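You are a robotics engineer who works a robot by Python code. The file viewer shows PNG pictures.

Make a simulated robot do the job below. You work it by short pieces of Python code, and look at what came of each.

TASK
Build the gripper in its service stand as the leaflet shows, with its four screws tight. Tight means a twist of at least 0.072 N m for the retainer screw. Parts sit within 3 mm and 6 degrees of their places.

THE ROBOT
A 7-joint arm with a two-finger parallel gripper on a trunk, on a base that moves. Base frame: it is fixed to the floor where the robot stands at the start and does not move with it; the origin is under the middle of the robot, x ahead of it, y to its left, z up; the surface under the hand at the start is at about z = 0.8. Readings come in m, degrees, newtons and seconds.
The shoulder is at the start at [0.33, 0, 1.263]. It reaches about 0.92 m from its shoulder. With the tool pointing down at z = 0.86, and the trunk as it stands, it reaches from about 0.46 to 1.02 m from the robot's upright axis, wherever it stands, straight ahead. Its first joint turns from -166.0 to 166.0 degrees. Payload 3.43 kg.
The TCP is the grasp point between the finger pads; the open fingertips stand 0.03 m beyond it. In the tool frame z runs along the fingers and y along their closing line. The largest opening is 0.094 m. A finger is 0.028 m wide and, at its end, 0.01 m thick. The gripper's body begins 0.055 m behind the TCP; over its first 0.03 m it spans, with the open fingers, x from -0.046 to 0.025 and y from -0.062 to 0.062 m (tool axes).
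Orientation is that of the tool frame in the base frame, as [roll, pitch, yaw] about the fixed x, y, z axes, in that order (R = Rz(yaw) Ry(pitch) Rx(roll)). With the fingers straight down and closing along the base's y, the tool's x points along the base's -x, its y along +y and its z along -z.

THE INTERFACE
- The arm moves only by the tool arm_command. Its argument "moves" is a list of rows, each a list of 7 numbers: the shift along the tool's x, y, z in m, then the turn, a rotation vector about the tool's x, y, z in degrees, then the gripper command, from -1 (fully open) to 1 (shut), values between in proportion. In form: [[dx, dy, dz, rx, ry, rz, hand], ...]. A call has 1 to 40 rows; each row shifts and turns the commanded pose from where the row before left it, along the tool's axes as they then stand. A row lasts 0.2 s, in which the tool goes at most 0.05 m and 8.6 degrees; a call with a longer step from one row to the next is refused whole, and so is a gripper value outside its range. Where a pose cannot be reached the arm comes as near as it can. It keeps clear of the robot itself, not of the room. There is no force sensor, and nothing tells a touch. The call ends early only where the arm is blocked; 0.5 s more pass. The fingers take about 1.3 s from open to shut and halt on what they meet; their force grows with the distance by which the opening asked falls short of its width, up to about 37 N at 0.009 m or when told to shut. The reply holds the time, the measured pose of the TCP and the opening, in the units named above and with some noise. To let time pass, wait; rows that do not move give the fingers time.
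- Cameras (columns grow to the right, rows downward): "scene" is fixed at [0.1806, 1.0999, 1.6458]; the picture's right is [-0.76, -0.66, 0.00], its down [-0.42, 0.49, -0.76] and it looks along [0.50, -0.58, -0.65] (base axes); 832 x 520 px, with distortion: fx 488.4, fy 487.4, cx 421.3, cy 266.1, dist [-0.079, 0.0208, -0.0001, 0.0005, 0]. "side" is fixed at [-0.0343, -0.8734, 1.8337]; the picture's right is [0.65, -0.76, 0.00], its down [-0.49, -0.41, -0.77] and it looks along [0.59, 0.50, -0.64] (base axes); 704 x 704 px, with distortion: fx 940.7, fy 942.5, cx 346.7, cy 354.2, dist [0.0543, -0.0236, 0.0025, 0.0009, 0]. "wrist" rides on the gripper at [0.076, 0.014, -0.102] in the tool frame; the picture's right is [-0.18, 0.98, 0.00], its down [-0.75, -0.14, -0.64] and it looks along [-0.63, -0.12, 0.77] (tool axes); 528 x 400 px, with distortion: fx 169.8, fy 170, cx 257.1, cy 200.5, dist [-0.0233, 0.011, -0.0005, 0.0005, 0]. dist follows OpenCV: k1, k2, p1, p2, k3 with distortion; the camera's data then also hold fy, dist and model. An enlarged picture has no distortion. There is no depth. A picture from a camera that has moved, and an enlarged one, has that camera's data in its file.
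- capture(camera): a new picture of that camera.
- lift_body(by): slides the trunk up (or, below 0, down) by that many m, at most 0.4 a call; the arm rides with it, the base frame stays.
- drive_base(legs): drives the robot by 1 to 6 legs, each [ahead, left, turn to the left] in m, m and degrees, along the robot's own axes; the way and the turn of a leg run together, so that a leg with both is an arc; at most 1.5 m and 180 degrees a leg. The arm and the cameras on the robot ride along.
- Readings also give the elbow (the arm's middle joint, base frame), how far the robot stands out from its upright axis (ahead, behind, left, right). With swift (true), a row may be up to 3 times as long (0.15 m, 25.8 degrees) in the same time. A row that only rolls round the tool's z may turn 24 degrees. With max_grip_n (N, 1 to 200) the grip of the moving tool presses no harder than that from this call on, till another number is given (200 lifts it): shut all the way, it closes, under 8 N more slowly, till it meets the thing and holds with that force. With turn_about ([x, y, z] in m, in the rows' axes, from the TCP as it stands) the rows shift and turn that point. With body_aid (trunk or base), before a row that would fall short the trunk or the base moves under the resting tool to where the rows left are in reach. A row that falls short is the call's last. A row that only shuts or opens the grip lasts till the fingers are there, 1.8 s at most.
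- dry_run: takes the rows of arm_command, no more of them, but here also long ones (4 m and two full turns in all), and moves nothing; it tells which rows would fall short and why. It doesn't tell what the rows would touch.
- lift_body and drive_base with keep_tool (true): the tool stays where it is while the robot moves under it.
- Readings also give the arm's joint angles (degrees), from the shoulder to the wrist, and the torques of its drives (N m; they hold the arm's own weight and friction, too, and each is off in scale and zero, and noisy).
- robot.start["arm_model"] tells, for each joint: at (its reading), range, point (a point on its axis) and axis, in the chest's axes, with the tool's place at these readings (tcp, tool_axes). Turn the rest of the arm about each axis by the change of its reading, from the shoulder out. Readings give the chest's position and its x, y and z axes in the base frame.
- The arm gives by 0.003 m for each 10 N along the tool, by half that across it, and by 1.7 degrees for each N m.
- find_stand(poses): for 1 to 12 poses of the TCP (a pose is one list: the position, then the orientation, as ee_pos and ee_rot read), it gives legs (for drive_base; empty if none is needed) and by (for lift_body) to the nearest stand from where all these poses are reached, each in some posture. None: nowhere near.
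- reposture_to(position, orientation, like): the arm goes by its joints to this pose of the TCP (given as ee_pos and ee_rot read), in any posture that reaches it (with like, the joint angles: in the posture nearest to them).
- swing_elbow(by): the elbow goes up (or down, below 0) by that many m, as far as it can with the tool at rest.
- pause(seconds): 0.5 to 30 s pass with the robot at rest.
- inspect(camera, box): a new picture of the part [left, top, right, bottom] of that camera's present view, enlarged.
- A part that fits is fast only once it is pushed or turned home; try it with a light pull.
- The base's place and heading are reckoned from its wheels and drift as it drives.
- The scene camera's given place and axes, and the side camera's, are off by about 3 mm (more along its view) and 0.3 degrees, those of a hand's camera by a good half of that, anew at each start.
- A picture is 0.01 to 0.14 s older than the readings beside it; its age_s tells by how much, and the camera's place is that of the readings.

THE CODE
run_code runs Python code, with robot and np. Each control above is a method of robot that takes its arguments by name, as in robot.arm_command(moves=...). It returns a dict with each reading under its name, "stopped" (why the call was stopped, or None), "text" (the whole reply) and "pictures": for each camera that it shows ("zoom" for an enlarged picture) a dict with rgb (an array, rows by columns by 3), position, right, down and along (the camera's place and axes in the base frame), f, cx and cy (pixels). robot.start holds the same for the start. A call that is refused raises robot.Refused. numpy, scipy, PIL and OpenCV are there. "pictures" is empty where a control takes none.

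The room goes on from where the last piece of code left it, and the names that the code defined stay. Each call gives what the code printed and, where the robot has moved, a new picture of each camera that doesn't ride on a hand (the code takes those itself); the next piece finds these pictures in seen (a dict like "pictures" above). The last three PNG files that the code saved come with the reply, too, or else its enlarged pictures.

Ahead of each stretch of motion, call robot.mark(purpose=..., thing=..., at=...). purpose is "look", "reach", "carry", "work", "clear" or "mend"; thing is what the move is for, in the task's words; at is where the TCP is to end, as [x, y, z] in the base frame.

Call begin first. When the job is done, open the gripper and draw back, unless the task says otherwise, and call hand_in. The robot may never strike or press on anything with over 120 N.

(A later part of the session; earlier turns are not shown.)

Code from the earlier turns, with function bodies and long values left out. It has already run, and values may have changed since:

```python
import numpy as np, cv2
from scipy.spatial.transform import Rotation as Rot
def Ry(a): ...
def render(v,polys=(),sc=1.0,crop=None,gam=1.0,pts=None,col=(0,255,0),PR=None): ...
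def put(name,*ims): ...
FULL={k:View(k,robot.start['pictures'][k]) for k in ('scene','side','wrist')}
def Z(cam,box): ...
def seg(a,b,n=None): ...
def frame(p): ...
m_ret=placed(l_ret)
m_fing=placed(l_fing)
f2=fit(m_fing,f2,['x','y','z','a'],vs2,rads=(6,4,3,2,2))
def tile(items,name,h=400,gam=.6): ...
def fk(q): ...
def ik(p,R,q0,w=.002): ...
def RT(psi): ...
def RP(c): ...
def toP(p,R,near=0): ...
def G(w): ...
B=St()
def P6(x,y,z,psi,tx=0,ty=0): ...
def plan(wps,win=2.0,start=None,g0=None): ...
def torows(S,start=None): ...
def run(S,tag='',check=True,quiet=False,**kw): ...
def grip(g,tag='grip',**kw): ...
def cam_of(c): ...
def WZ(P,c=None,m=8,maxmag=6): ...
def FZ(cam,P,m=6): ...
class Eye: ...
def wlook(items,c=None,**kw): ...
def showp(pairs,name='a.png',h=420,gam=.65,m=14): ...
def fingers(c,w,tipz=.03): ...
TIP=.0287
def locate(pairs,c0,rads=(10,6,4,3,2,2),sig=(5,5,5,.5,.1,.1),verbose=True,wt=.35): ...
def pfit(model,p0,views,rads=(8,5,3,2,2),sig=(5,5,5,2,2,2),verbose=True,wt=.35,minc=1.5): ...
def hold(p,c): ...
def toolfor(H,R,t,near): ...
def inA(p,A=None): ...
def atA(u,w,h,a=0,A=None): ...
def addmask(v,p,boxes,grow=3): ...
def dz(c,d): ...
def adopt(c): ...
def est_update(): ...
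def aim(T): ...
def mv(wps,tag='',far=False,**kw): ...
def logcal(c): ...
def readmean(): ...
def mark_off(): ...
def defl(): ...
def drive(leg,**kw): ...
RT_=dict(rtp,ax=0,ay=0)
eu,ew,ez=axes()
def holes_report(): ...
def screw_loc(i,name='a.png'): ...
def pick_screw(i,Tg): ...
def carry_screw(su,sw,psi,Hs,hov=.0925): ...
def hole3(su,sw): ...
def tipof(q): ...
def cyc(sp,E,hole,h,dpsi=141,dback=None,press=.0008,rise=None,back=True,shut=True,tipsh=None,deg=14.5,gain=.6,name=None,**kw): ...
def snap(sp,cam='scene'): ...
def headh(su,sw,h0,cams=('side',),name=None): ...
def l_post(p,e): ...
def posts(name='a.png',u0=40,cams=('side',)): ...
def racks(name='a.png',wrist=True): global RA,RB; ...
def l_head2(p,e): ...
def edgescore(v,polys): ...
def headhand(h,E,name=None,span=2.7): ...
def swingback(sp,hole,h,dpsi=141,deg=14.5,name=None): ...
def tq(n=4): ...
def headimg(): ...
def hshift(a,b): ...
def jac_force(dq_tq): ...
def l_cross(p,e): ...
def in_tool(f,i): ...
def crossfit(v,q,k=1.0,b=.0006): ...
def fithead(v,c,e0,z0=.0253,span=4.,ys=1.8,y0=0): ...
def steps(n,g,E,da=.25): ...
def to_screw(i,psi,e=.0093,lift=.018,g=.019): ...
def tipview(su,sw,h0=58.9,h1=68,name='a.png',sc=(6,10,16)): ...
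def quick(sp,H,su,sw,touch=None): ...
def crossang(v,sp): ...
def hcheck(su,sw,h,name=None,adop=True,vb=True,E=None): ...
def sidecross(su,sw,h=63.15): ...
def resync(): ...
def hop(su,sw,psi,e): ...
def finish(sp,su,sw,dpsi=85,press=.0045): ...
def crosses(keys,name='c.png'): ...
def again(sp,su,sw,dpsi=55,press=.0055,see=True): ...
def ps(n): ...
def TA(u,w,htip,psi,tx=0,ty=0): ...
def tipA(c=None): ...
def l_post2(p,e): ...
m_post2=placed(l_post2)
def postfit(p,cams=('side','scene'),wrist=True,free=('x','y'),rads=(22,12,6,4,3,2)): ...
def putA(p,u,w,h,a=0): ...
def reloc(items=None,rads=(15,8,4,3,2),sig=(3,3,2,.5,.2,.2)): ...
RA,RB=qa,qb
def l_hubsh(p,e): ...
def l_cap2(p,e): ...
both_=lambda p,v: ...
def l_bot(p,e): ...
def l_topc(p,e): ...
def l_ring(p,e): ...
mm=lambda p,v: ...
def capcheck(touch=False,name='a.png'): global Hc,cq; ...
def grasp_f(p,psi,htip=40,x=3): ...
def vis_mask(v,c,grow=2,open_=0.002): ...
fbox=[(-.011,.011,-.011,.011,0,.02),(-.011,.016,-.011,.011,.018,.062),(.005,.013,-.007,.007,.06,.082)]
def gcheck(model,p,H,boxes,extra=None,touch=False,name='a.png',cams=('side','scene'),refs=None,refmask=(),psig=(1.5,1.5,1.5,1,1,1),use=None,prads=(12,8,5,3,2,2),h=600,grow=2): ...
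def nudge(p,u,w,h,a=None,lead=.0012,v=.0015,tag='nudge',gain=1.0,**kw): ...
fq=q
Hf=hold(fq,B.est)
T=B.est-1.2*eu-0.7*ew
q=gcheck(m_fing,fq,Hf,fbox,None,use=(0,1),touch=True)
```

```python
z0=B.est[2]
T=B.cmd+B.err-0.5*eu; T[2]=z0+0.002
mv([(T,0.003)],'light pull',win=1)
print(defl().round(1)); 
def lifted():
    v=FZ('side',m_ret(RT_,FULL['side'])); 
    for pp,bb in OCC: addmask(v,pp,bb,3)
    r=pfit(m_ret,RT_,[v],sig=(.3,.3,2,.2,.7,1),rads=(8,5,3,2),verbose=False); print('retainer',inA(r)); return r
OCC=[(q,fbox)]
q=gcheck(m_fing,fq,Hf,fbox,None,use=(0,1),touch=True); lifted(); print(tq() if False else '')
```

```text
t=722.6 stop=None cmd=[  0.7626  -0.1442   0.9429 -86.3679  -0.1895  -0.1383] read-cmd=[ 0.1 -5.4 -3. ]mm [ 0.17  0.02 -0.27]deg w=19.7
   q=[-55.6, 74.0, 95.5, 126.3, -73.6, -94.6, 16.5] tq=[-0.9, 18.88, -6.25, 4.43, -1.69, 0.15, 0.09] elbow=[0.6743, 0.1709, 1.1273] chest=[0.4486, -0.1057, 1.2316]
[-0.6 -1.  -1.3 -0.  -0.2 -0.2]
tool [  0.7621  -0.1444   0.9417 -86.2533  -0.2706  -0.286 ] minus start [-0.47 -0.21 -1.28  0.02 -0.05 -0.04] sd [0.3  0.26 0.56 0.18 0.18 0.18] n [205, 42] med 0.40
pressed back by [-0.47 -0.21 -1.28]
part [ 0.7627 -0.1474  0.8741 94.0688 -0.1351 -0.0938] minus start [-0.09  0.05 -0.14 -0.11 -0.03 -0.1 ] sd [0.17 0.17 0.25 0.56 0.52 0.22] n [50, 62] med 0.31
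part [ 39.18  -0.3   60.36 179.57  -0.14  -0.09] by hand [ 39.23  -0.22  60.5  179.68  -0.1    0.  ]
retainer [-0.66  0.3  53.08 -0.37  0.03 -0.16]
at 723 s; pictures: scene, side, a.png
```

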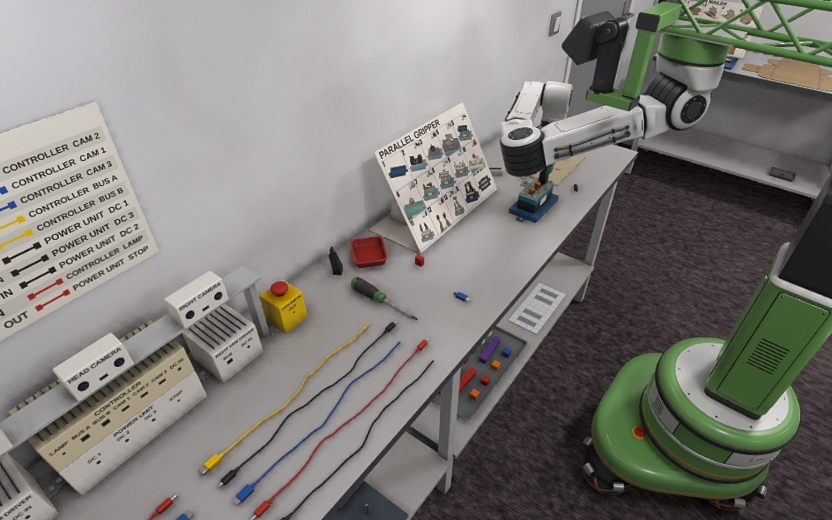

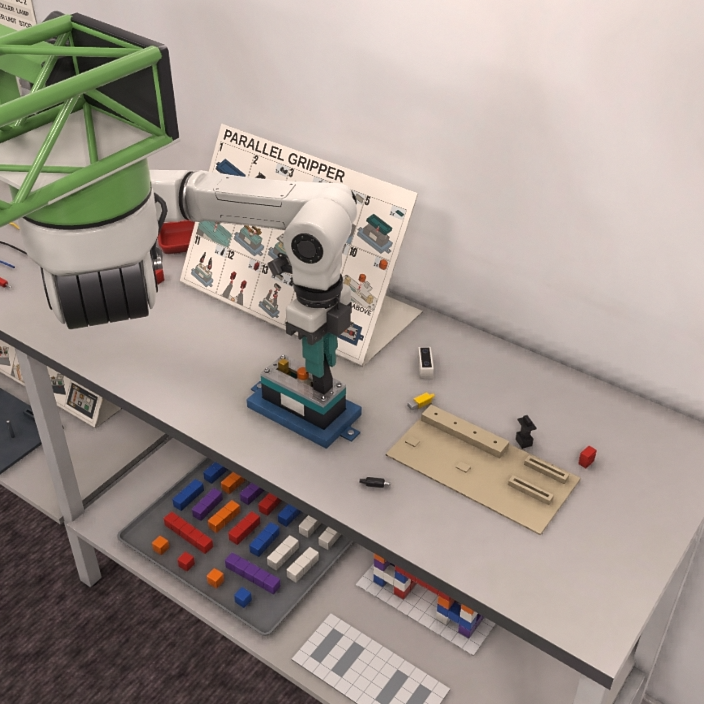

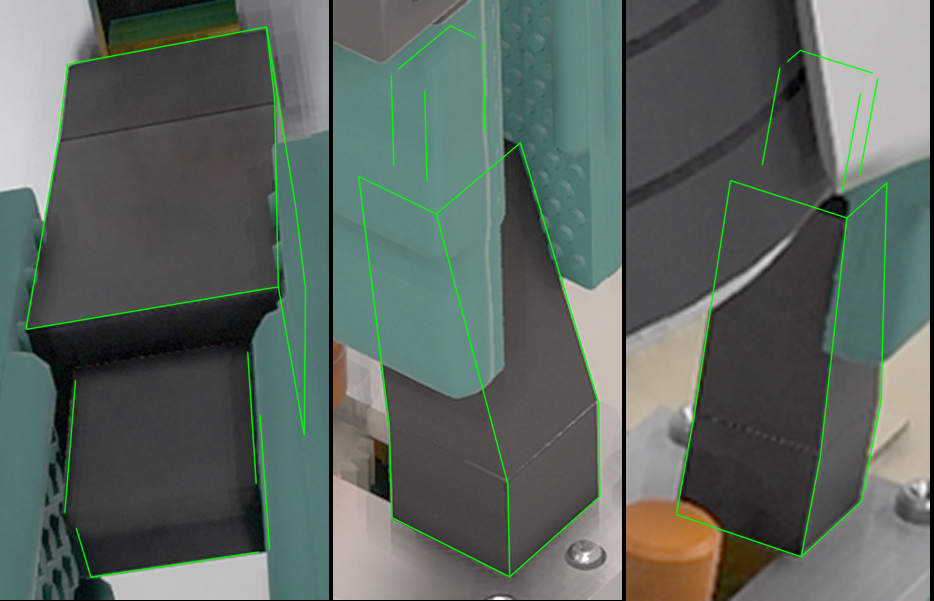

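```python
T=B.cmd+B.err; T[2]=z0-0.0005
FR=dict(q); FR['z']-=0.0006
robot.mark(purpose='clear',thing='black finger',at=[float(x) for x in dz(T,0.065)[:3]])
S=np.array([np.r_[aim(T),1.0],np.r_[aim(T),G(0.038)]]); run(S,'let go f1',quiet=True); est_update(); print(B.r['width'])
mv([(dz(B.est,0.065),0.025)],'up',win=1.5)
# where the far finger is and how near the wall comes
def grasp_lean(p,psi,lean,htip=42,x=3):
    R,t=frame(p); tip=t+R@np.array([x,0,htip])/1000
    Rt=RT(psi)@Ry(-lean)   # the top of the tool goes toward its +x (camera) side
    return toP(tip-Rt[:,2]*TIP,Rt,psi)
Tg2=grasp_lean(f2,f2['a'],17); print(Tg2, RP(Tg2)[:,2])
e=Rot.from_matrix(RP(Tg2)).as_euler('xyz',degrees=True)
print(robot.find_stand(poses=[[*map(float,Tg2[:3]),*map(float,e)]])['text'])
import dis; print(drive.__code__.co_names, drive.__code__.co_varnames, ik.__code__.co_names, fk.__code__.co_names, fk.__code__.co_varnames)
```

```text
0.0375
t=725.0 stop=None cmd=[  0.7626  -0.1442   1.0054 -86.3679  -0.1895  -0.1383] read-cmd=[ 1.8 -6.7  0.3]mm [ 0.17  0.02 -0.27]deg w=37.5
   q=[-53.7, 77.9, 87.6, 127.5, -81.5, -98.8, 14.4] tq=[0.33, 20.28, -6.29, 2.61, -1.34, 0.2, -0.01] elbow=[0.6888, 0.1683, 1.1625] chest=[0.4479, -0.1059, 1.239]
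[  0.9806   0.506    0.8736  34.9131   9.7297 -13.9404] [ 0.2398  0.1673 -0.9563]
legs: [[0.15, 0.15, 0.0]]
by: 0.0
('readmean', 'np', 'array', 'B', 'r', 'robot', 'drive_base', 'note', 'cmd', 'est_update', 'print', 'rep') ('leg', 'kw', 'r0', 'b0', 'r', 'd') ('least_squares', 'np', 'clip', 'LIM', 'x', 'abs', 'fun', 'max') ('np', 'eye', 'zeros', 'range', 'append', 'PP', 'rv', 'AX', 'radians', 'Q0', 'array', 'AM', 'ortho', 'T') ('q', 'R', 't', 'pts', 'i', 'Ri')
at 725 s; pictures: scene, side
```

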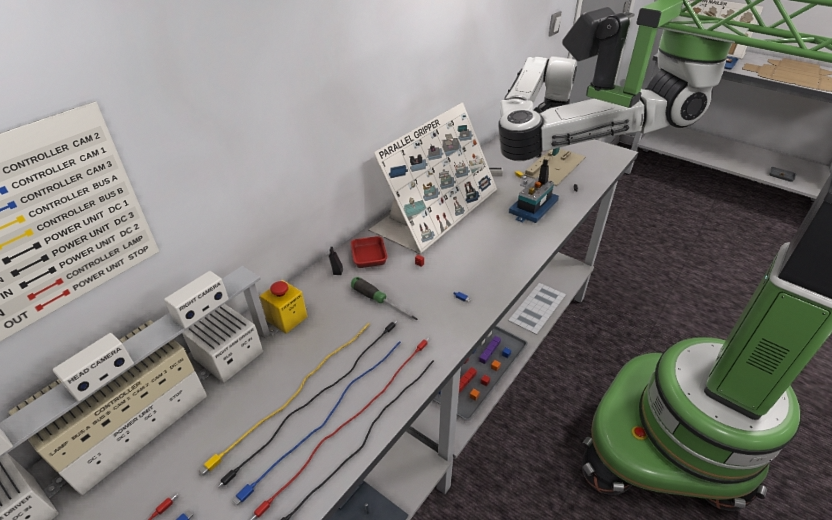

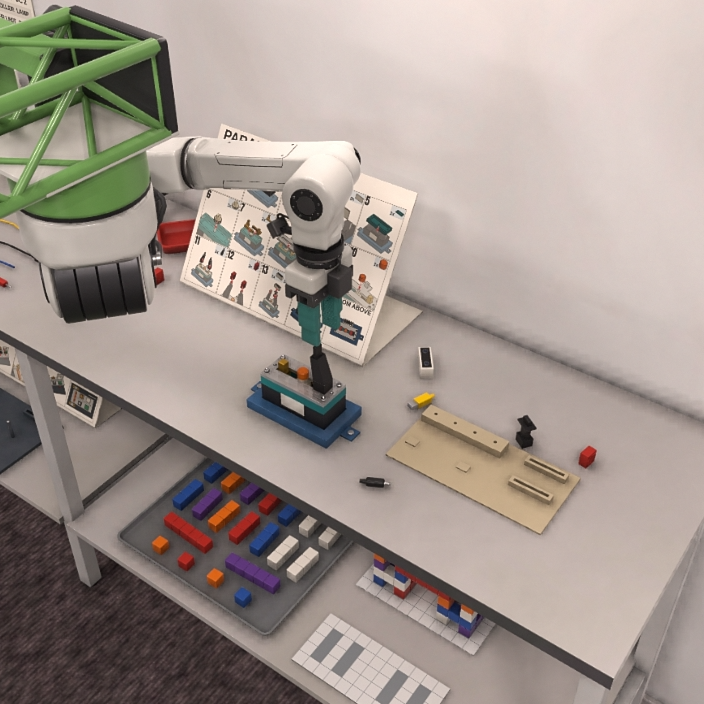

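```python
v=Z('scene',[270,200,430,300])
grid=[seg([x,0.3,0.8037],[x,0.7,0.8037]) for x in (1.0,1.05,1.1)]
put('a.png',render(v,grid+m_fing(f2,v),2,None,.8))
print(fk(np.array(B.r['joint angles'])))
print(robot.start['arm_model'])
```

```text
(array([ 0.3159, -0.05  , -0.2338]), array([[-0.0481,  0.9988,  0.0068],
       [ 0.9988,  0.0482, -0.0054],
       [-0.0058,  0.0065, -1.    ]]), array([[-0.0003,  0.    ,  0.1003],
       [-0.0003, -0.    ,  0.0003],
       [ 0.0642,  0.0877, -0.023 ],
       [ 0.2449,  0.2705, -0.0759],
       [ 0.3112,  0.1813, -0.0643],
       [ 0.3145, -0.0489, -0.0288],
       [ 0.315 , -0.0493, -0.0988]]))
{'at': [-8.96, 96.84, 84.17, 108.97, -98.38, -93.24, -100.61], 'range': [[-164.0, 164.0], [-66.0, 124.0], [-147.0, 147.0], [2.0, 147.0], [-164.0, 164.0], [-115.0, 115.0], [-172.0, 172.0]], 'point': [[-0.0003, 0.0, 0.1003], [-0.0003, 0.0, 0.0003], [0.1089, 0.0172, 0.0136], [0.369, 0.0205, 0.0484], [0.3862, -0.0894, 0.0598], [0.2816, -0.2971, 0.0724], [0.2816, -0.2971, 0.0024]], 'axis': [[0.0002, 0.0, -1.0], [0.1558, -0.9878, 0.0], [0.9807, 0.1547, 0.1194], [0.1331, -0.0819, -0.9877], [-0.1836, -0.9814, 0.0566], [-0.9829, 0.1839, -0.0003], [0.0002, -0.0001, -1.0]], 'slides': [False, False, False, False, False, False, False], 'tcp': [0.2816, -0.2971, -0.1326], 'tool_axes': [[-1.0, -0.0002, -0.0002], [-0.0002, 1.0, -0.0001], [0.0002, -0.0001, -1.0]]}
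at 725 s; pictures: a.png
```

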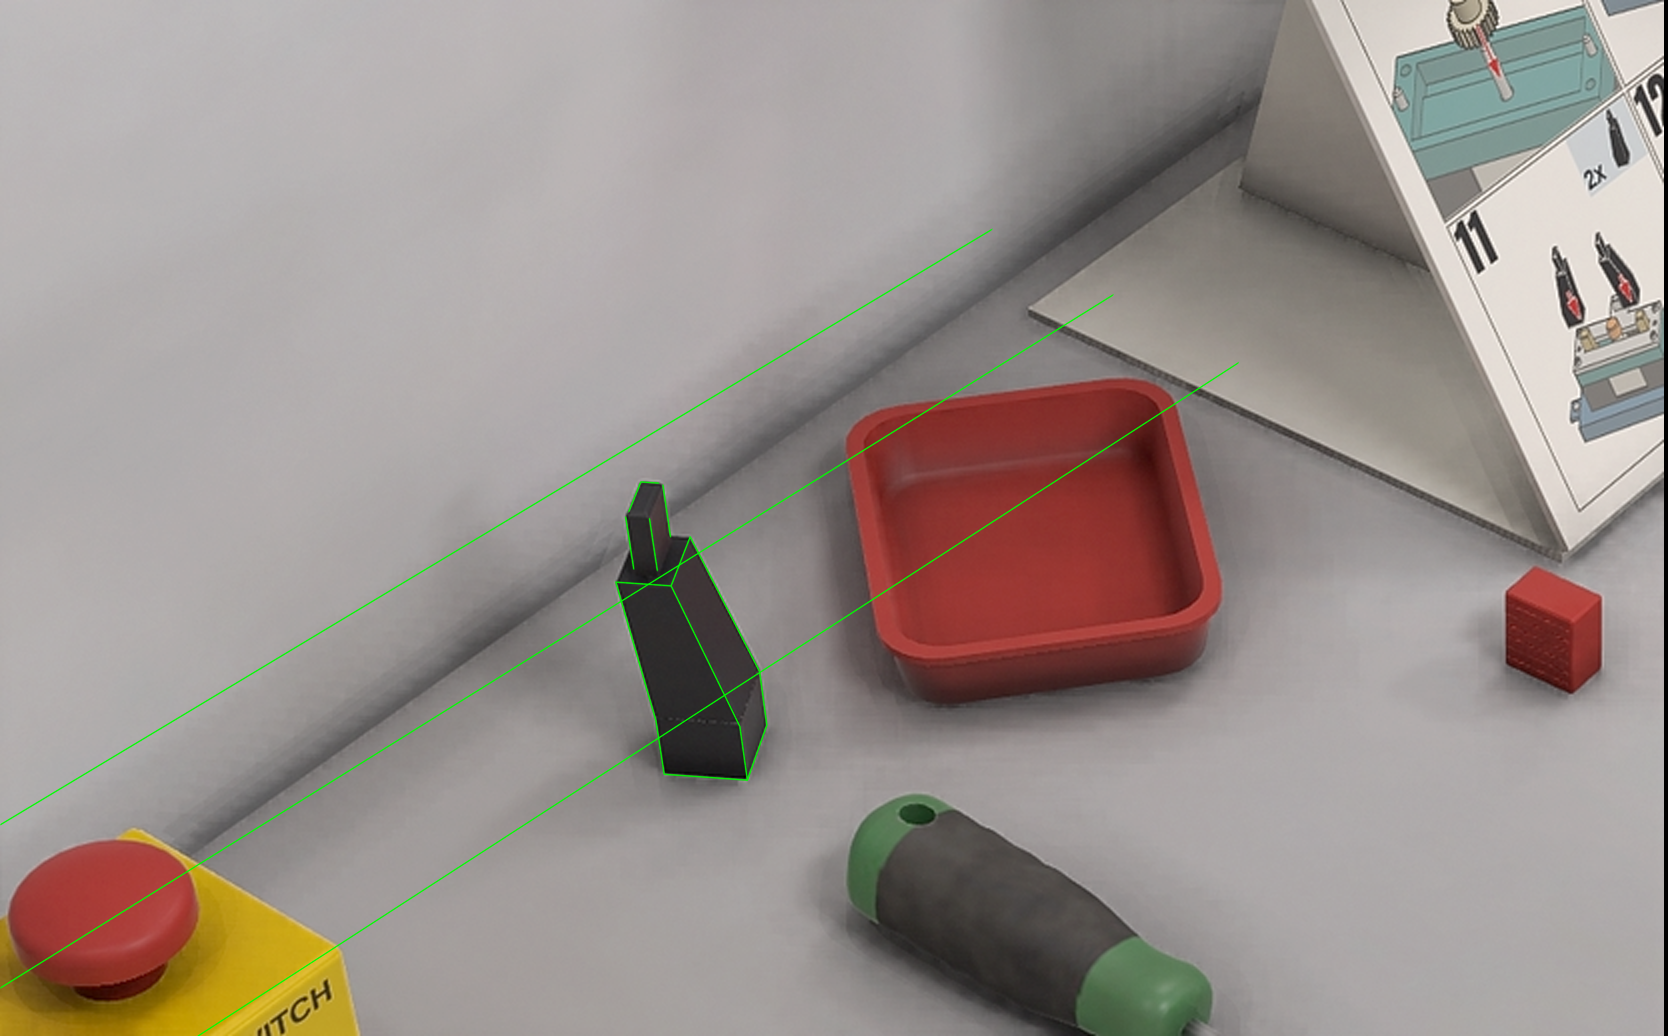

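```python
robot.mark(purpose='reach',thing='second black finger',at=[float(x) for x in Tg2[:3]])
drive([0.0,0.26,0.0])
print(B.cmd,B.err,B.est)
def simarm(S,show=3):
    """rough prediction of elbow and wrist along a path (nearest-joint solution)"""
    q=np.array(B.r['joint angles'],float); Cp=np.array(B.r['chest position']); Ca=np.array(B.r['chest axes']).T
    for i,s in enumerate(S):
        out=ik(Ca.T@(s[:3]-Cp),Ca.T@RP(s),q); q=np.array(out[0]); pts=fk(q)[2]@Ca.T+Cp
        if i%show==0 or i==len(S)-1: print(i,s[:4].round(3),'elbow',pts[3].round(3),'wrist',pts[5].round(3),'q',q.round(0))
pre=Tg2.copy(); pre[2]+=0.018
w2=Tg2.copy(); w2[2]+=0.062; w2[0]-=0.008
w1=P6(0.83,0.37,0.975,-10,4,-6)
S=plan([(w1,0.045,None,8),(w2,0.04,None,8),(pre,0.014)],2); print(len(S)); simarm(S)
print(robot.dry_run(moves=torows(S))['text'])
```

```text
base [0.1156, 0.1471, 1.0] [0.752, 0.45, 0.346, 0.331]
t=726.9 stop=None cmd=[  0.7603   0.1132   1.0054 -86.2679  -0.1895  -0.1383] read-cmd=[ 1.5 -6.6  1.5]mm [-0.03 -0.18 -0.29]deg w=37.5
   q=[-53.8, 77.9, 87.6, 127.5, -81.5, -98.8, 14.4] tq=[0.06, 19.54, -6.03, 2.59, -1.26, 0.41, 0.05] elbow=[0.6883, 0.425, 1.164] chest=[0.4462, 0.1528, 1.2387]
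[  0.7603   0.1132   1.0054 -86.2679  -0.1895  -0.1383] [ 0.      0.      0.      0.0957 -0.0279 -0.1115] [  0.7603   0.1132   1.0054 -86.1722  -0.2174  -0.2498]
21
0 [  0.762   0.12    1.005 -84.28 ] elbow [0.676 0.436 1.163] wrist [0.761 0.12  1.21 ] q [-56.  78.  88. 128. -82. -99.  14.]
3 [  0.782   0.192   0.996 -62.983] elbow [0.617 0.475 1.159] wrist [0.775 0.188 1.201] q [-67.  77.  88. 125. -78. -99.   7.]
6 [  0.803   0.27    0.987 -39.697] elbow [0.561 0.497 1.152] wrist [0.79  0.262 1.191] q [-77.  76.  87. 120. -75. -98.  -1.]
9 [  0.824   0.348   0.978 -16.413] elbow [0.523 0.505 1.143] wrist [0.805 0.335 1.181] q [-83.  75.  86. 111. -71. -96.  -9.]
12 [0.883 0.42  0.96  6.56 ] elbow [0.537 0.498 1.132] wrist [0.851 0.398 1.162] q [-80.  72.  83.  96. -65. -91. -19.]
15 [ 0.955  0.489  0.94  29.242] elbow [0.579 0.482 1.124] wrist [0.909 0.457 1.138] q [-73.  71.  78.  76. -59. -83. -28.]
18 [ 0.978  0.506  0.905 34.913] elbow [0.598 0.468 1.11 ] wrist [0.929 0.472 1.101] q [-69.  68.  77.  68. -57. -78. -30.]
20 [ 0.981  0.506  0.892 34.913] elbow [0.601 0.464 1.104] wrist [0.931 0.472 1.088] q [-69.  68.  78.  66. -56. -77. -29.]
every row is in reach
at 727 s; pictures: scene, side
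```

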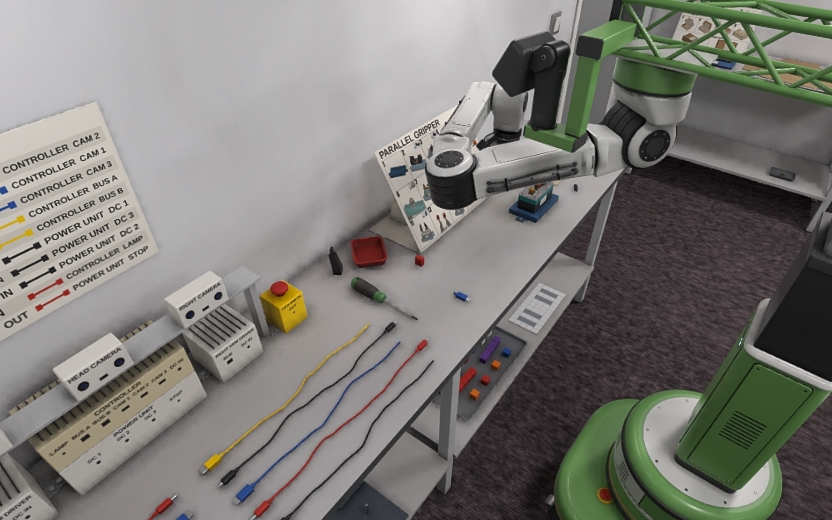

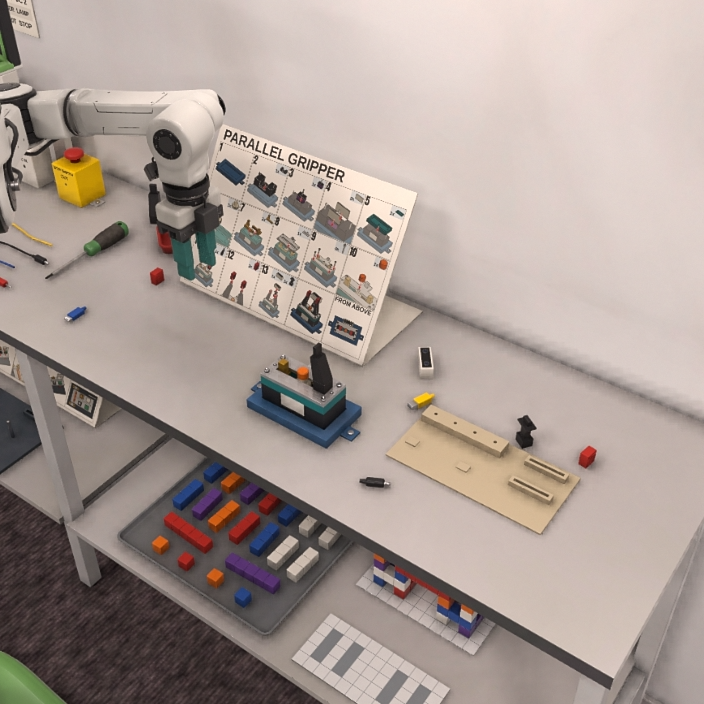

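```python
vs=[FZ('side',m_fing(FR,FULL['side']))]
FR=pfit(m_fing,FR,vs,sig=(1,1,.3,1,1,1),rads=(8,4,3,2)); print('right finger',inA(FR))
B.err=np.zeros(6)
run(S,'to f2'); est_update()
prs=wlook([(m_fing,f2)],m=20)
c=locate(prs,B.est,rads=(30,20,12,8,4,3,2),sig=(6,6,2,.7,.2,.2)); logcal(c); adopt(c); mark_off()
vs=[FZ(k,m_fing(f2,FULL[k])+fingers(c,B.r['width'],TIP)) for k in ('side','scene')]
mm=lambda p,v:m_fing(p,v)+(fingers(B.est,B.r['width'],TIP) if v.cam!='wrist' else [])
tile([(m_fing,f2,prs[0][0])]+[(mm,f2,v) for v in vs],'a.png',600)
print((Tg2-B.est).round(4))
```

```text
part [ 0.7629 -0.147   0.8735 94.317  -0.349  -0.1118] minus start [ 0.12  0.35  0.03  0.25 -0.21 -0.02] sd [0.33 0.31 0.29 0.7  0.38 0.31] n [129] med 0.21
right finger [ 38.84  -0.15  59.79 179.82  -0.35  -0.11]
t=731.5 stop=None cmd=[  0.9806   0.506    0.8916  34.9131   9.7297 -13.9404] read-cmd=[ 4.4 -9.5 -1.3]mm [-0.27 -0.27 -0.43]deg w=37.5
   q=[-68.1, 66.0, 76.4, 66.0, -54.7, -76.5, -29.2] tq=[-0.06, 29.1, -6.34, 5.97, -0.97, 0.89, -0.01] elbow=[0.6009, 0.4569, 1.1031] chest=[0.4457, 0.1517, 1.2457]
tool [  0.9778   0.5063   0.893   35.3899   9.6747 -13.9479] minus start [-2.73  0.31  1.32  0.48 -0.05 -0.01] sd [0.62 0.36 0.76 0.4  0.18 0.19] n [135] med 0.24
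[ 0.0027 -0.0003 -0.0193 -0.4769  0.055   0.0076]
at 731 s; pictures: scene, side, a.png
```

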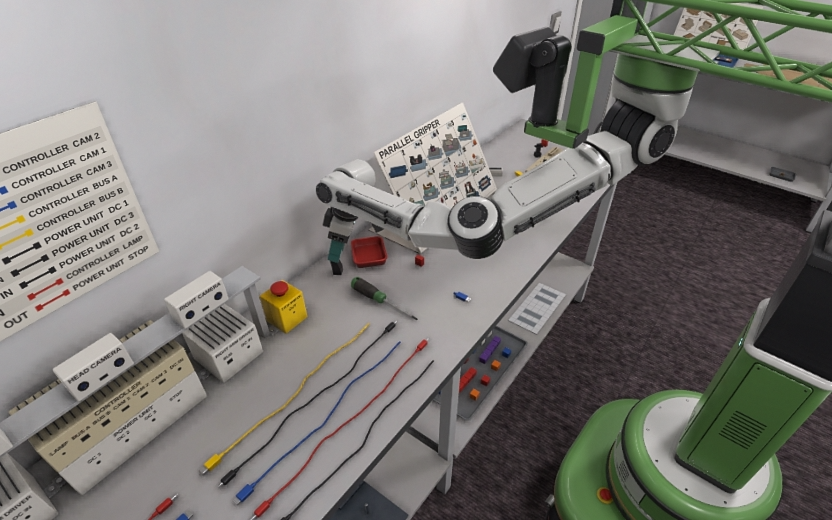

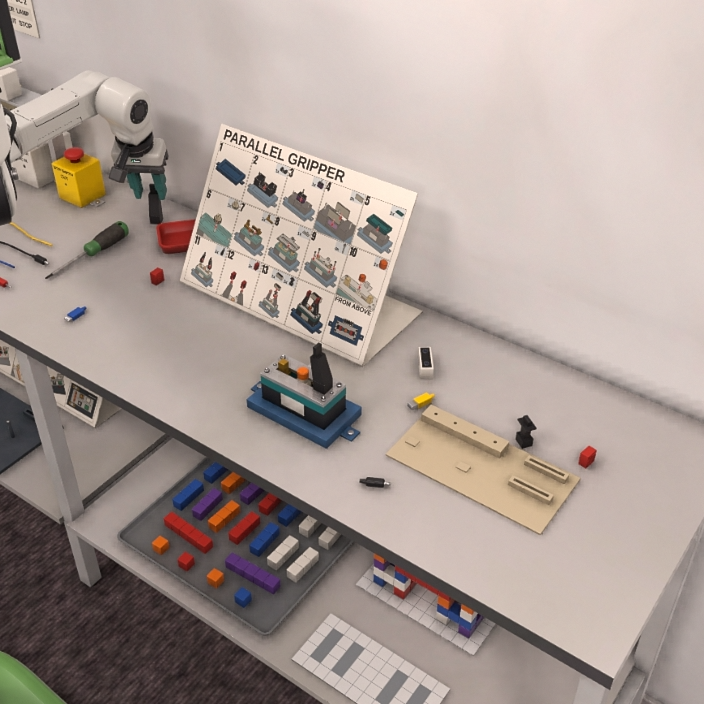

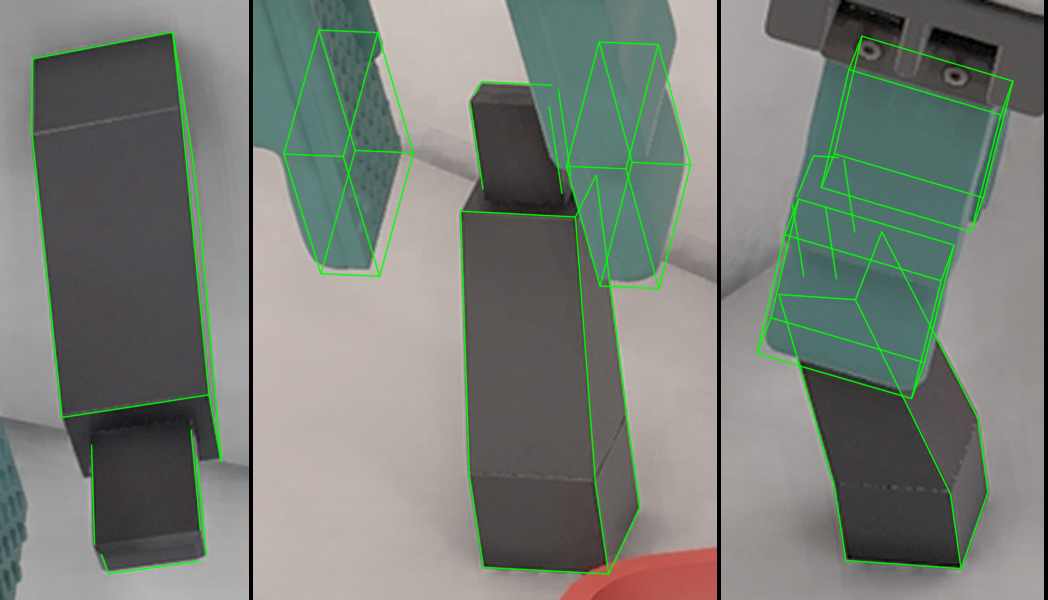

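```python
Tg2=grasp_lean(f2,f2['a'],17,htip=40,x=4.5)
mv([(dz(Tg2,0.006),0.007),(Tg2,0.004)],'down on f2',win=1.5,quiet=True)
prs=wlook([(m_fing,f2)],m=14)
c=locate(prs,B.est,rads=(15,8,4,3,2),sig=(2,2,1,.5,.1,.1)); logcal(c); adopt(c); mark_off(); print((Tg2-B.est).round(4))
grip(1.0)
vs=[vis_mask(WZ(m_fing(f2,Eye(cam_of(B.est)[0])),m=14),B.est)]+[FZ(k,m_fing(f2,FULL[k])) for k in('side','scene')]
fq=pfit(m_fing,f2,vs,sig=(1.5,1.5,.5,1,1,1),rads=(14,8,4,3,2))
Hf=hold(fq,B.est); print(Hf[1]*1000)
tile([(m_fing,fq,v) for v in vs],'a.png',600)
```

```text
tool [  0.9808   0.5077   0.8715  34.9683   9.7259 -13.9368] minus start [-0.96  0.91 -0.09  0.06 -0.    0.  ] sd [0.4  0.23 0.41 0.3  0.1  0.1 ] n [138] med 0.35
[ 0.001  -0.0009  0.0001 -0.0552  0.0038 -0.0036]
t=733.7 stop=None cmd=[  0.9808   0.5077   0.8715  34.4362   9.7846 -13.9328] read-cmd=[ 6.7 -9.4 -1.4]mm [-0.05 -0.21 -0.23]deg w=19.4
   q=[-66.8, 65.0, 77.4, 62.4, -54.4, -73.6, -27.9] tq=[-0.48, 29.43, -6.0, 5.74, -1.07, 0.76, 0.04] elbow=[0.6051, 0.4483, 1.1006] chest=[0.4463, 0.1514, 1.2484]
part [ 0.9842  0.5098  0.8043 34.5752 -0.4038  0.158 ] minus start [-0.75  0.74  0.1  -0.34 -0.4   0.16] sd [0.17 0.16 0.22 0.56 0.28 0.52] n [71, 58, 58] med 0.18
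[15.8732 -0.2418 65.4775]
at 734 s; pictures: scene, side, a.png
```

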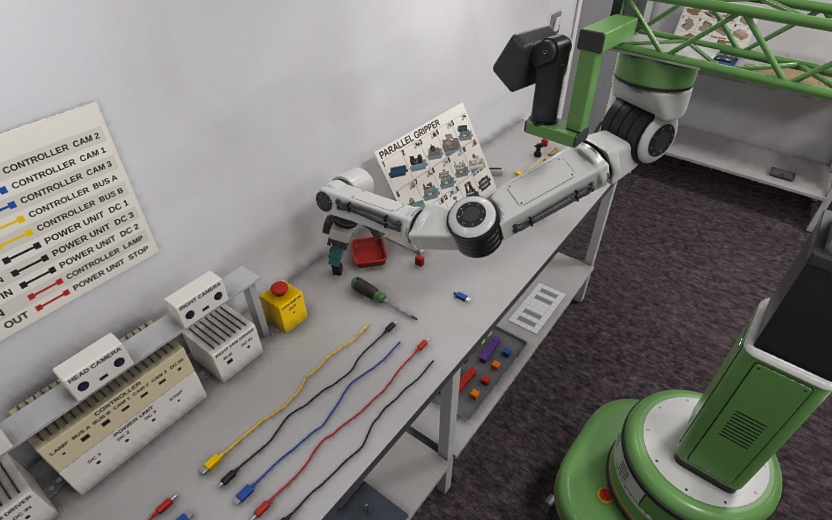

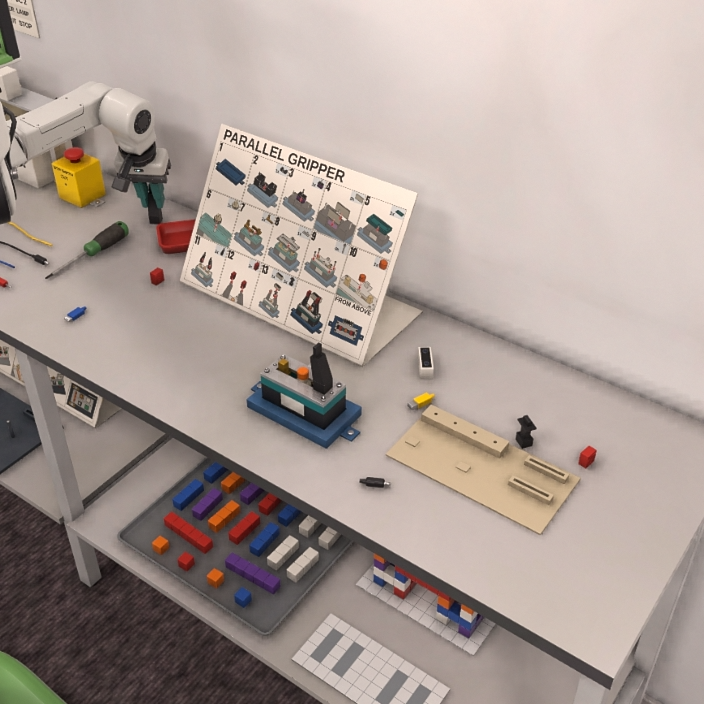

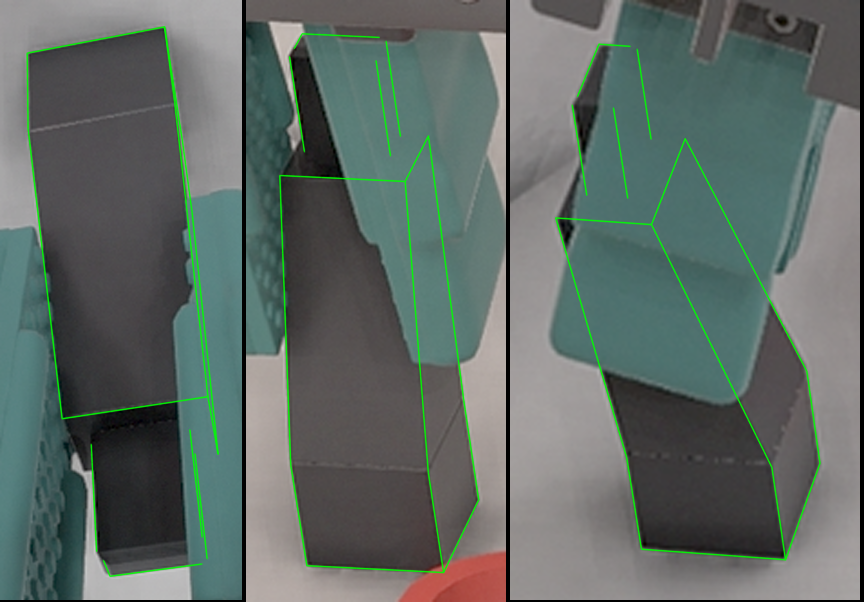

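```python
OCC=[(FR,fbox)]
v=FZ('side',m_ret(RT_,FULL['side'])); addmask(v,FR,fbox,3)
RT_=pfit(m_ret,RT_,[v],sig=(1,1,.01,.5,.01,.01),rads=(6,4,3,2)); print('ret',inA(RT_))
qa,va=postfit(RA,cams=('side',),wrist=False,rads=(10,6,4,3,2)); print('left post',inA(qa)); RA=qa
pu,pw=inA(RA)[:2]
T=toolfor(Hf,*atA(pu,pw,81,-0.3),-85); print(T)
robot.mark(purpose='carry',thing='second black finger onto the left rack post',at=[float(x) for x in dz(T,-0.021)[:3]])
w1=dz(B.est,0.055); w1[0]-=0.008
def leanpose(x,y,z,psi,lean): return toP(np.array([x,y,z]),RT(psi)@Ry(-lean),psi)
w2=leanpose(0.825,0.37,0.968,0,17); w2b=leanpose(0.78,0.15,0.975,-45,17); w3=dz(T,0.013); w3[1]+=0.012
B.err=np.zeros(6)
S=plan([(w1,0.025),(w2,0.045,None,8),(w2b,0.046,None,8),(w3,0.045,None,8),(dz(T,0.004),0.01),(T,0.004)],2); print(len(S)); simarm(S,4)
run(S,'f2 to post'); est_update()
B.cmd[:3]+=0; print('readings',(readmean()-B.est).round(4))
refm=[(FR,fbox)]
q=gcheck(m_fing,fq,Hf,fbox,lambda v:m_post2(RA,v),use=(0,1),refmask=refm,prads=(20,12,8,5,3,2,2))
showp(B.prs,'b.png')
```

```text
part [  0.7602  -0.1075   0.8667 -85.8257  -0.0399  -0.0404] minus start [ 0.03  0.03 -0.    0.02  0.   -0.  ] sd [0.14 0.13 0.01 0.16 0.01 0.01] n [163] med 0.31
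ret [-0.71  0.29 53.04 -0.32 -0.04 -0.04]
x=757.73(0.07) y=-69.04(0.08) | n [70] med 0.25
left post [-39.3    0.85  42.7   -0.3    0.     0.  ]
[  0.7572  -0.0649   0.9619 -85.4705 -17.0709  -1.7449]
23
0 [ 0.98   0.508  0.878 34.496] elbow [0.601 0.457 1.102] wrist [0.931 0.473 1.074] q [-68.  65.  78.  64. -55. -75. -28.]
4 [ 0.919  0.458  0.942 22.256] elbow [0.54  0.486 1.114] wrist [0.866 0.436 1.138] q [-80.  68.  80.  88. -60. -84. -26.]
8 [ 0.818  0.333  0.969 -7.472] elbow [0.474 0.496 1.11 ] wrist [0.76  0.341 1.166] q [-91.  68.  87. 118. -67. -87. -16.]
12 [  0.788   0.187   0.974 -37.362] elbow [0.546 0.481 1.105] wrist [0.742 0.223 1.171] q [-78.  67.  90. 129. -69. -88. -10.]
16 [  0.767   0.038   0.975 -67.29 ] elbow [0.676 0.407 1.104] wrist [0.745 0.09  1.172] q [-53.  67.  90. 129. -70. -88.  -5.]
20 [  0.757  -0.063   0.966 -85.47 ] elbow [0.743 0.322 1.101] wrist [ 0.751 -0.003  1.162] q [-35.  66.  89. 122. -70. -86.   2.]
22 [  0.757  -0.065   0.962 -85.47 ] elbow [0.743 0.32  1.098] wrist [ 0.751 -0.005  1.158] q [-35.  66.  90. 122. -70. -85.   2.]
t=738.5 stop=None cmd=[  0.7572  -0.0649   0.9619 -85.4705 -17.0709  -1.7449] read-cmd=[ 6.7 -8.9 -1.8]mm [ 0.09  0.09 -0.41]deg w=19.4
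   q=[-33.9, 64.6, 89.5, 119.7, -67.8, -85.5, 2.9] tq=[-0.72, 18.85, -6.79, 5.14, -1.16, 0.88, -0.05] elbow=[0.743, 0.3109, 1.099] chest=[0.445, 0.1502, 1.2564]
readings [ 0.0068 -0.0081 -0.0017  0.0629  0.0665 -0.4234]
tool [  0.7605  -0.0675   0.9622 -85.3373 -17.1076  -1.8933] minus start [ 3.34 -2.59  0.21  0.13 -0.04 -0.15] sd [0.29 0.34 0.37 0.15 0.16 0.17] n [209, 73] med 0.42
part [  0.7612  -0.0718   0.8946 -86.0333   0.0427   0.0606] minus start [-0.02 -0.11 -0.28 -0.38 -0.06  0.11] sd [0.15 0.22 0.25 0.6  0.29 0.58] n [71, 64] med 0.47
part [-36.29   4.08  80.93  -0.53   0.04   0.06] by hand [-36.4    4.11  81.21  -0.15   0.1   -0.05]
at 739 s; pictures: scene, side, a.png, b.png
```

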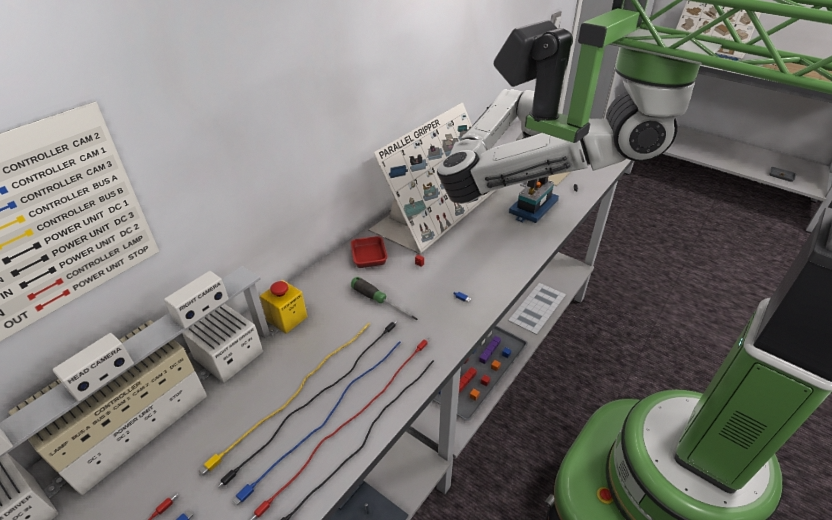

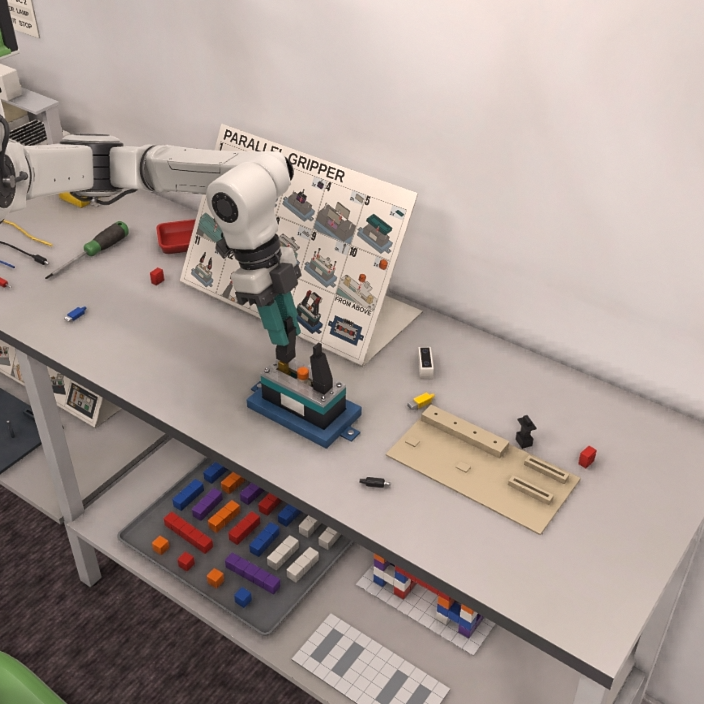

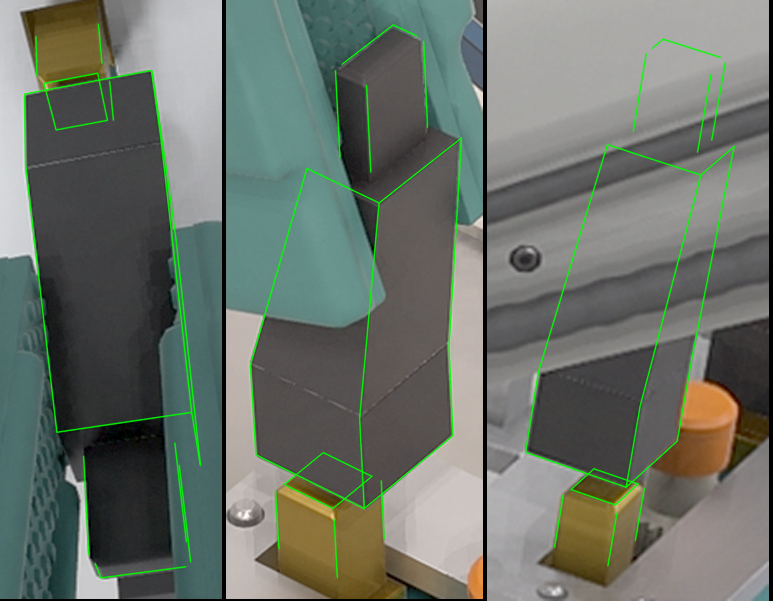

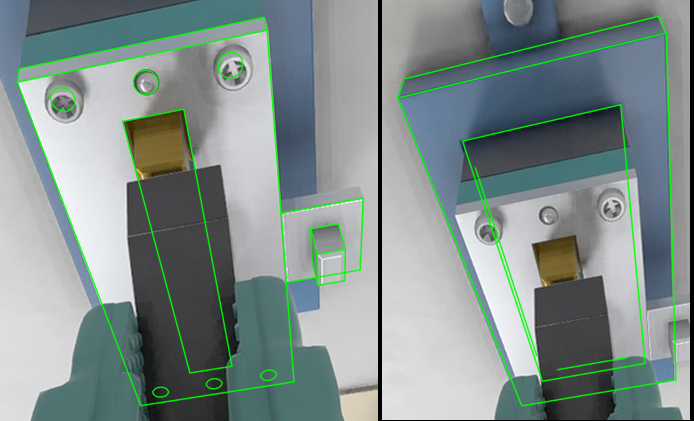

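```python
fq=q; Hf=hold(fq,B.est)
nudge(fq,pu,pw-0.05,76.0,-0.3,v=.002)
q=gcheck(m_fing,fq,Hf,fbox,lambda v:m_post2(RA,v),use=(0,1),refmask=refm)
```

```text
t=740.0 stop=None cmd=[  0.757   -0.0648   0.9572 -85.2405 -17.0709  -1.7449] read-cmd=[ 1.3 -7.5  0.3]mm [-0.04  0.09 -0.44]deg w=19.4
   q=[-34.5, 64.7, 90.6, 120.4, -67.5, -84.9, 2.5] tq=[-0.62, 18.35, -6.51, 4.62, -1.27, 0.95, 0.1] elbow=[0.7406, 0.3124, 1.0967] chest=[0.445, 0.1502, 1.2564]
tool [  0.7565  -0.0648   0.9581 -85.1582 -17.1281  -2.0178] minus start [-0.52 -0.08  0.91 -0.05 -0.02 -0.12] sd [0.28 0.33 0.36 0.15 0.15 0.17] n [206, 75] med 0.36
part [  0.7573  -0.0691   0.8909 -85.9368   0.1256  -0.048 ] minus start [ 0.02  0.02  0.28 -0.09  0.01 -0.08] sd [0.14 0.2  0.21 0.57 0.27 0.51] n [71, 65] med 0.31
part [-39.25   0.39  77.19  -0.43   0.13  -0.05] by hand [-39.23   0.37  76.91  -0.34   0.11   0.03]
at 740 s; pictures: scene, side, a.png
```

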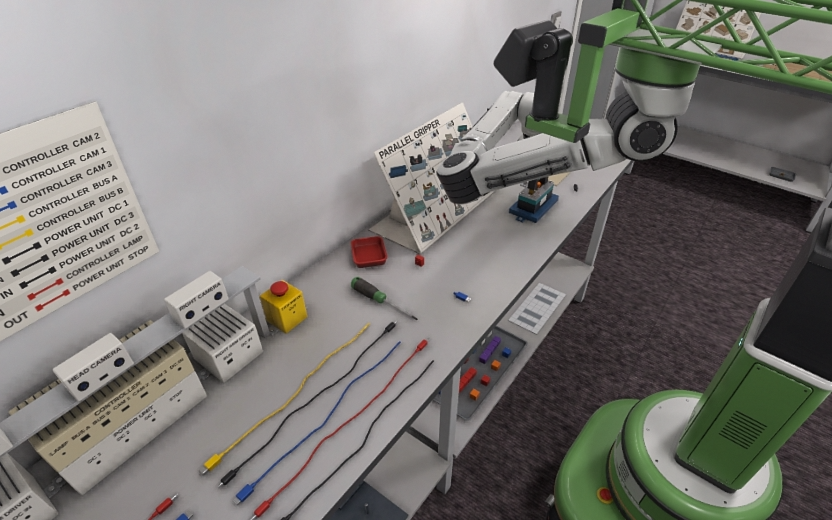

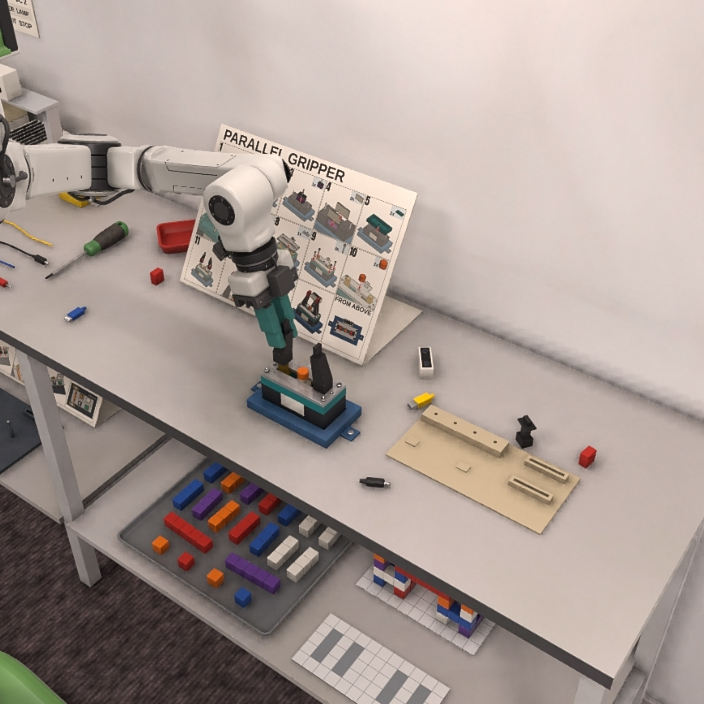

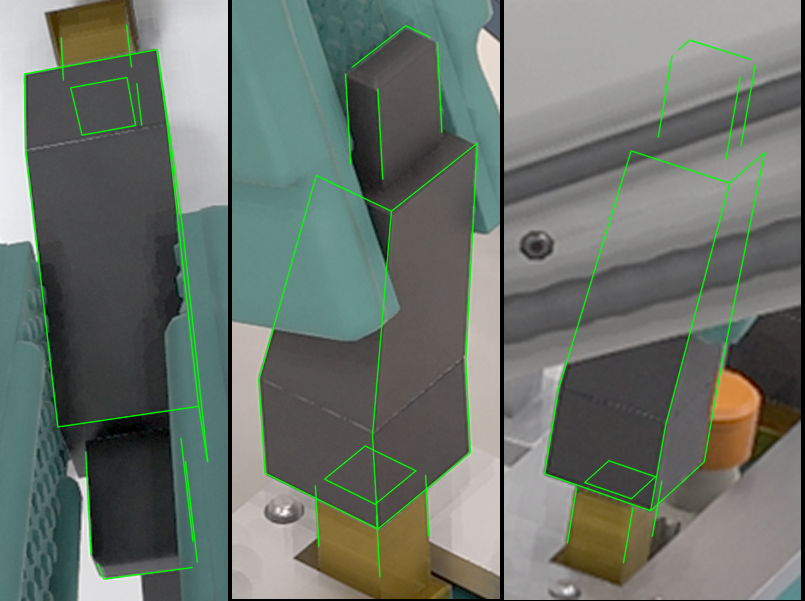

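```python
fq=q; Hf=hold(fq,B.est)
T=B.est+0.15*ew
mv([(dz(T,-0.002),0.001),(dz(T,-0.0085),0.0017)],'finger down',win=1)
print(defl().round(1)); q=gcheck(m_fing,fq,Hf,fbox,lambda v:m_post2(RA,v),use=(0,1),touch=True,refmask=refm)
```

```text
t=741.7 stop=None cmd=[  0.7567  -0.0648   0.9496 -85.2405 -17.0709  -1.7449] read-cmd=[ 1.9 -7.  -3.1]mm [-0.04  0.09 -0.44]deg w=19.4
   q=[-34.8, 63.9, 91.7, 119.9, -66.4, -84.2, 3.0] tq=[-0.24, 18.94, -6.53, 5.41, -1.25, 0.82, 0.03] elbow=[0.7355, 0.3137, 1.0944] chest=[0.445, 0.1502, 1.2564]
[-0.9  0.4 -2.2  0.1 -0.   0. ]
tool [  0.7561  -0.0653   0.9485 -85.1124 -17.13    -2.109 ] minus start [-0.56 -0.45 -1.08  0.05 -0.   -0.09] sd [0.25 0.31 0.32 0.14 0.15 0.16] n [209, 72] med 0.33
pressed back by [-0.56 -0.45 -1.08]
part [  0.757   -0.0695   0.8811 -85.977    0.1818   0.0864] minus start [-0.02  0.03 -0.21 -0.1  -0.02  0.14] sd [0.14 0.23 0.23 0.57 0.24 0.53] n [73, 65] med 0.30
part [-38.86   0.03  67.4   -0.47   0.18   0.09] by hand [-38.83   0.04  67.61  -0.38   0.2   -0.06]
at 742 s; pictures: scene, side, a.png
```

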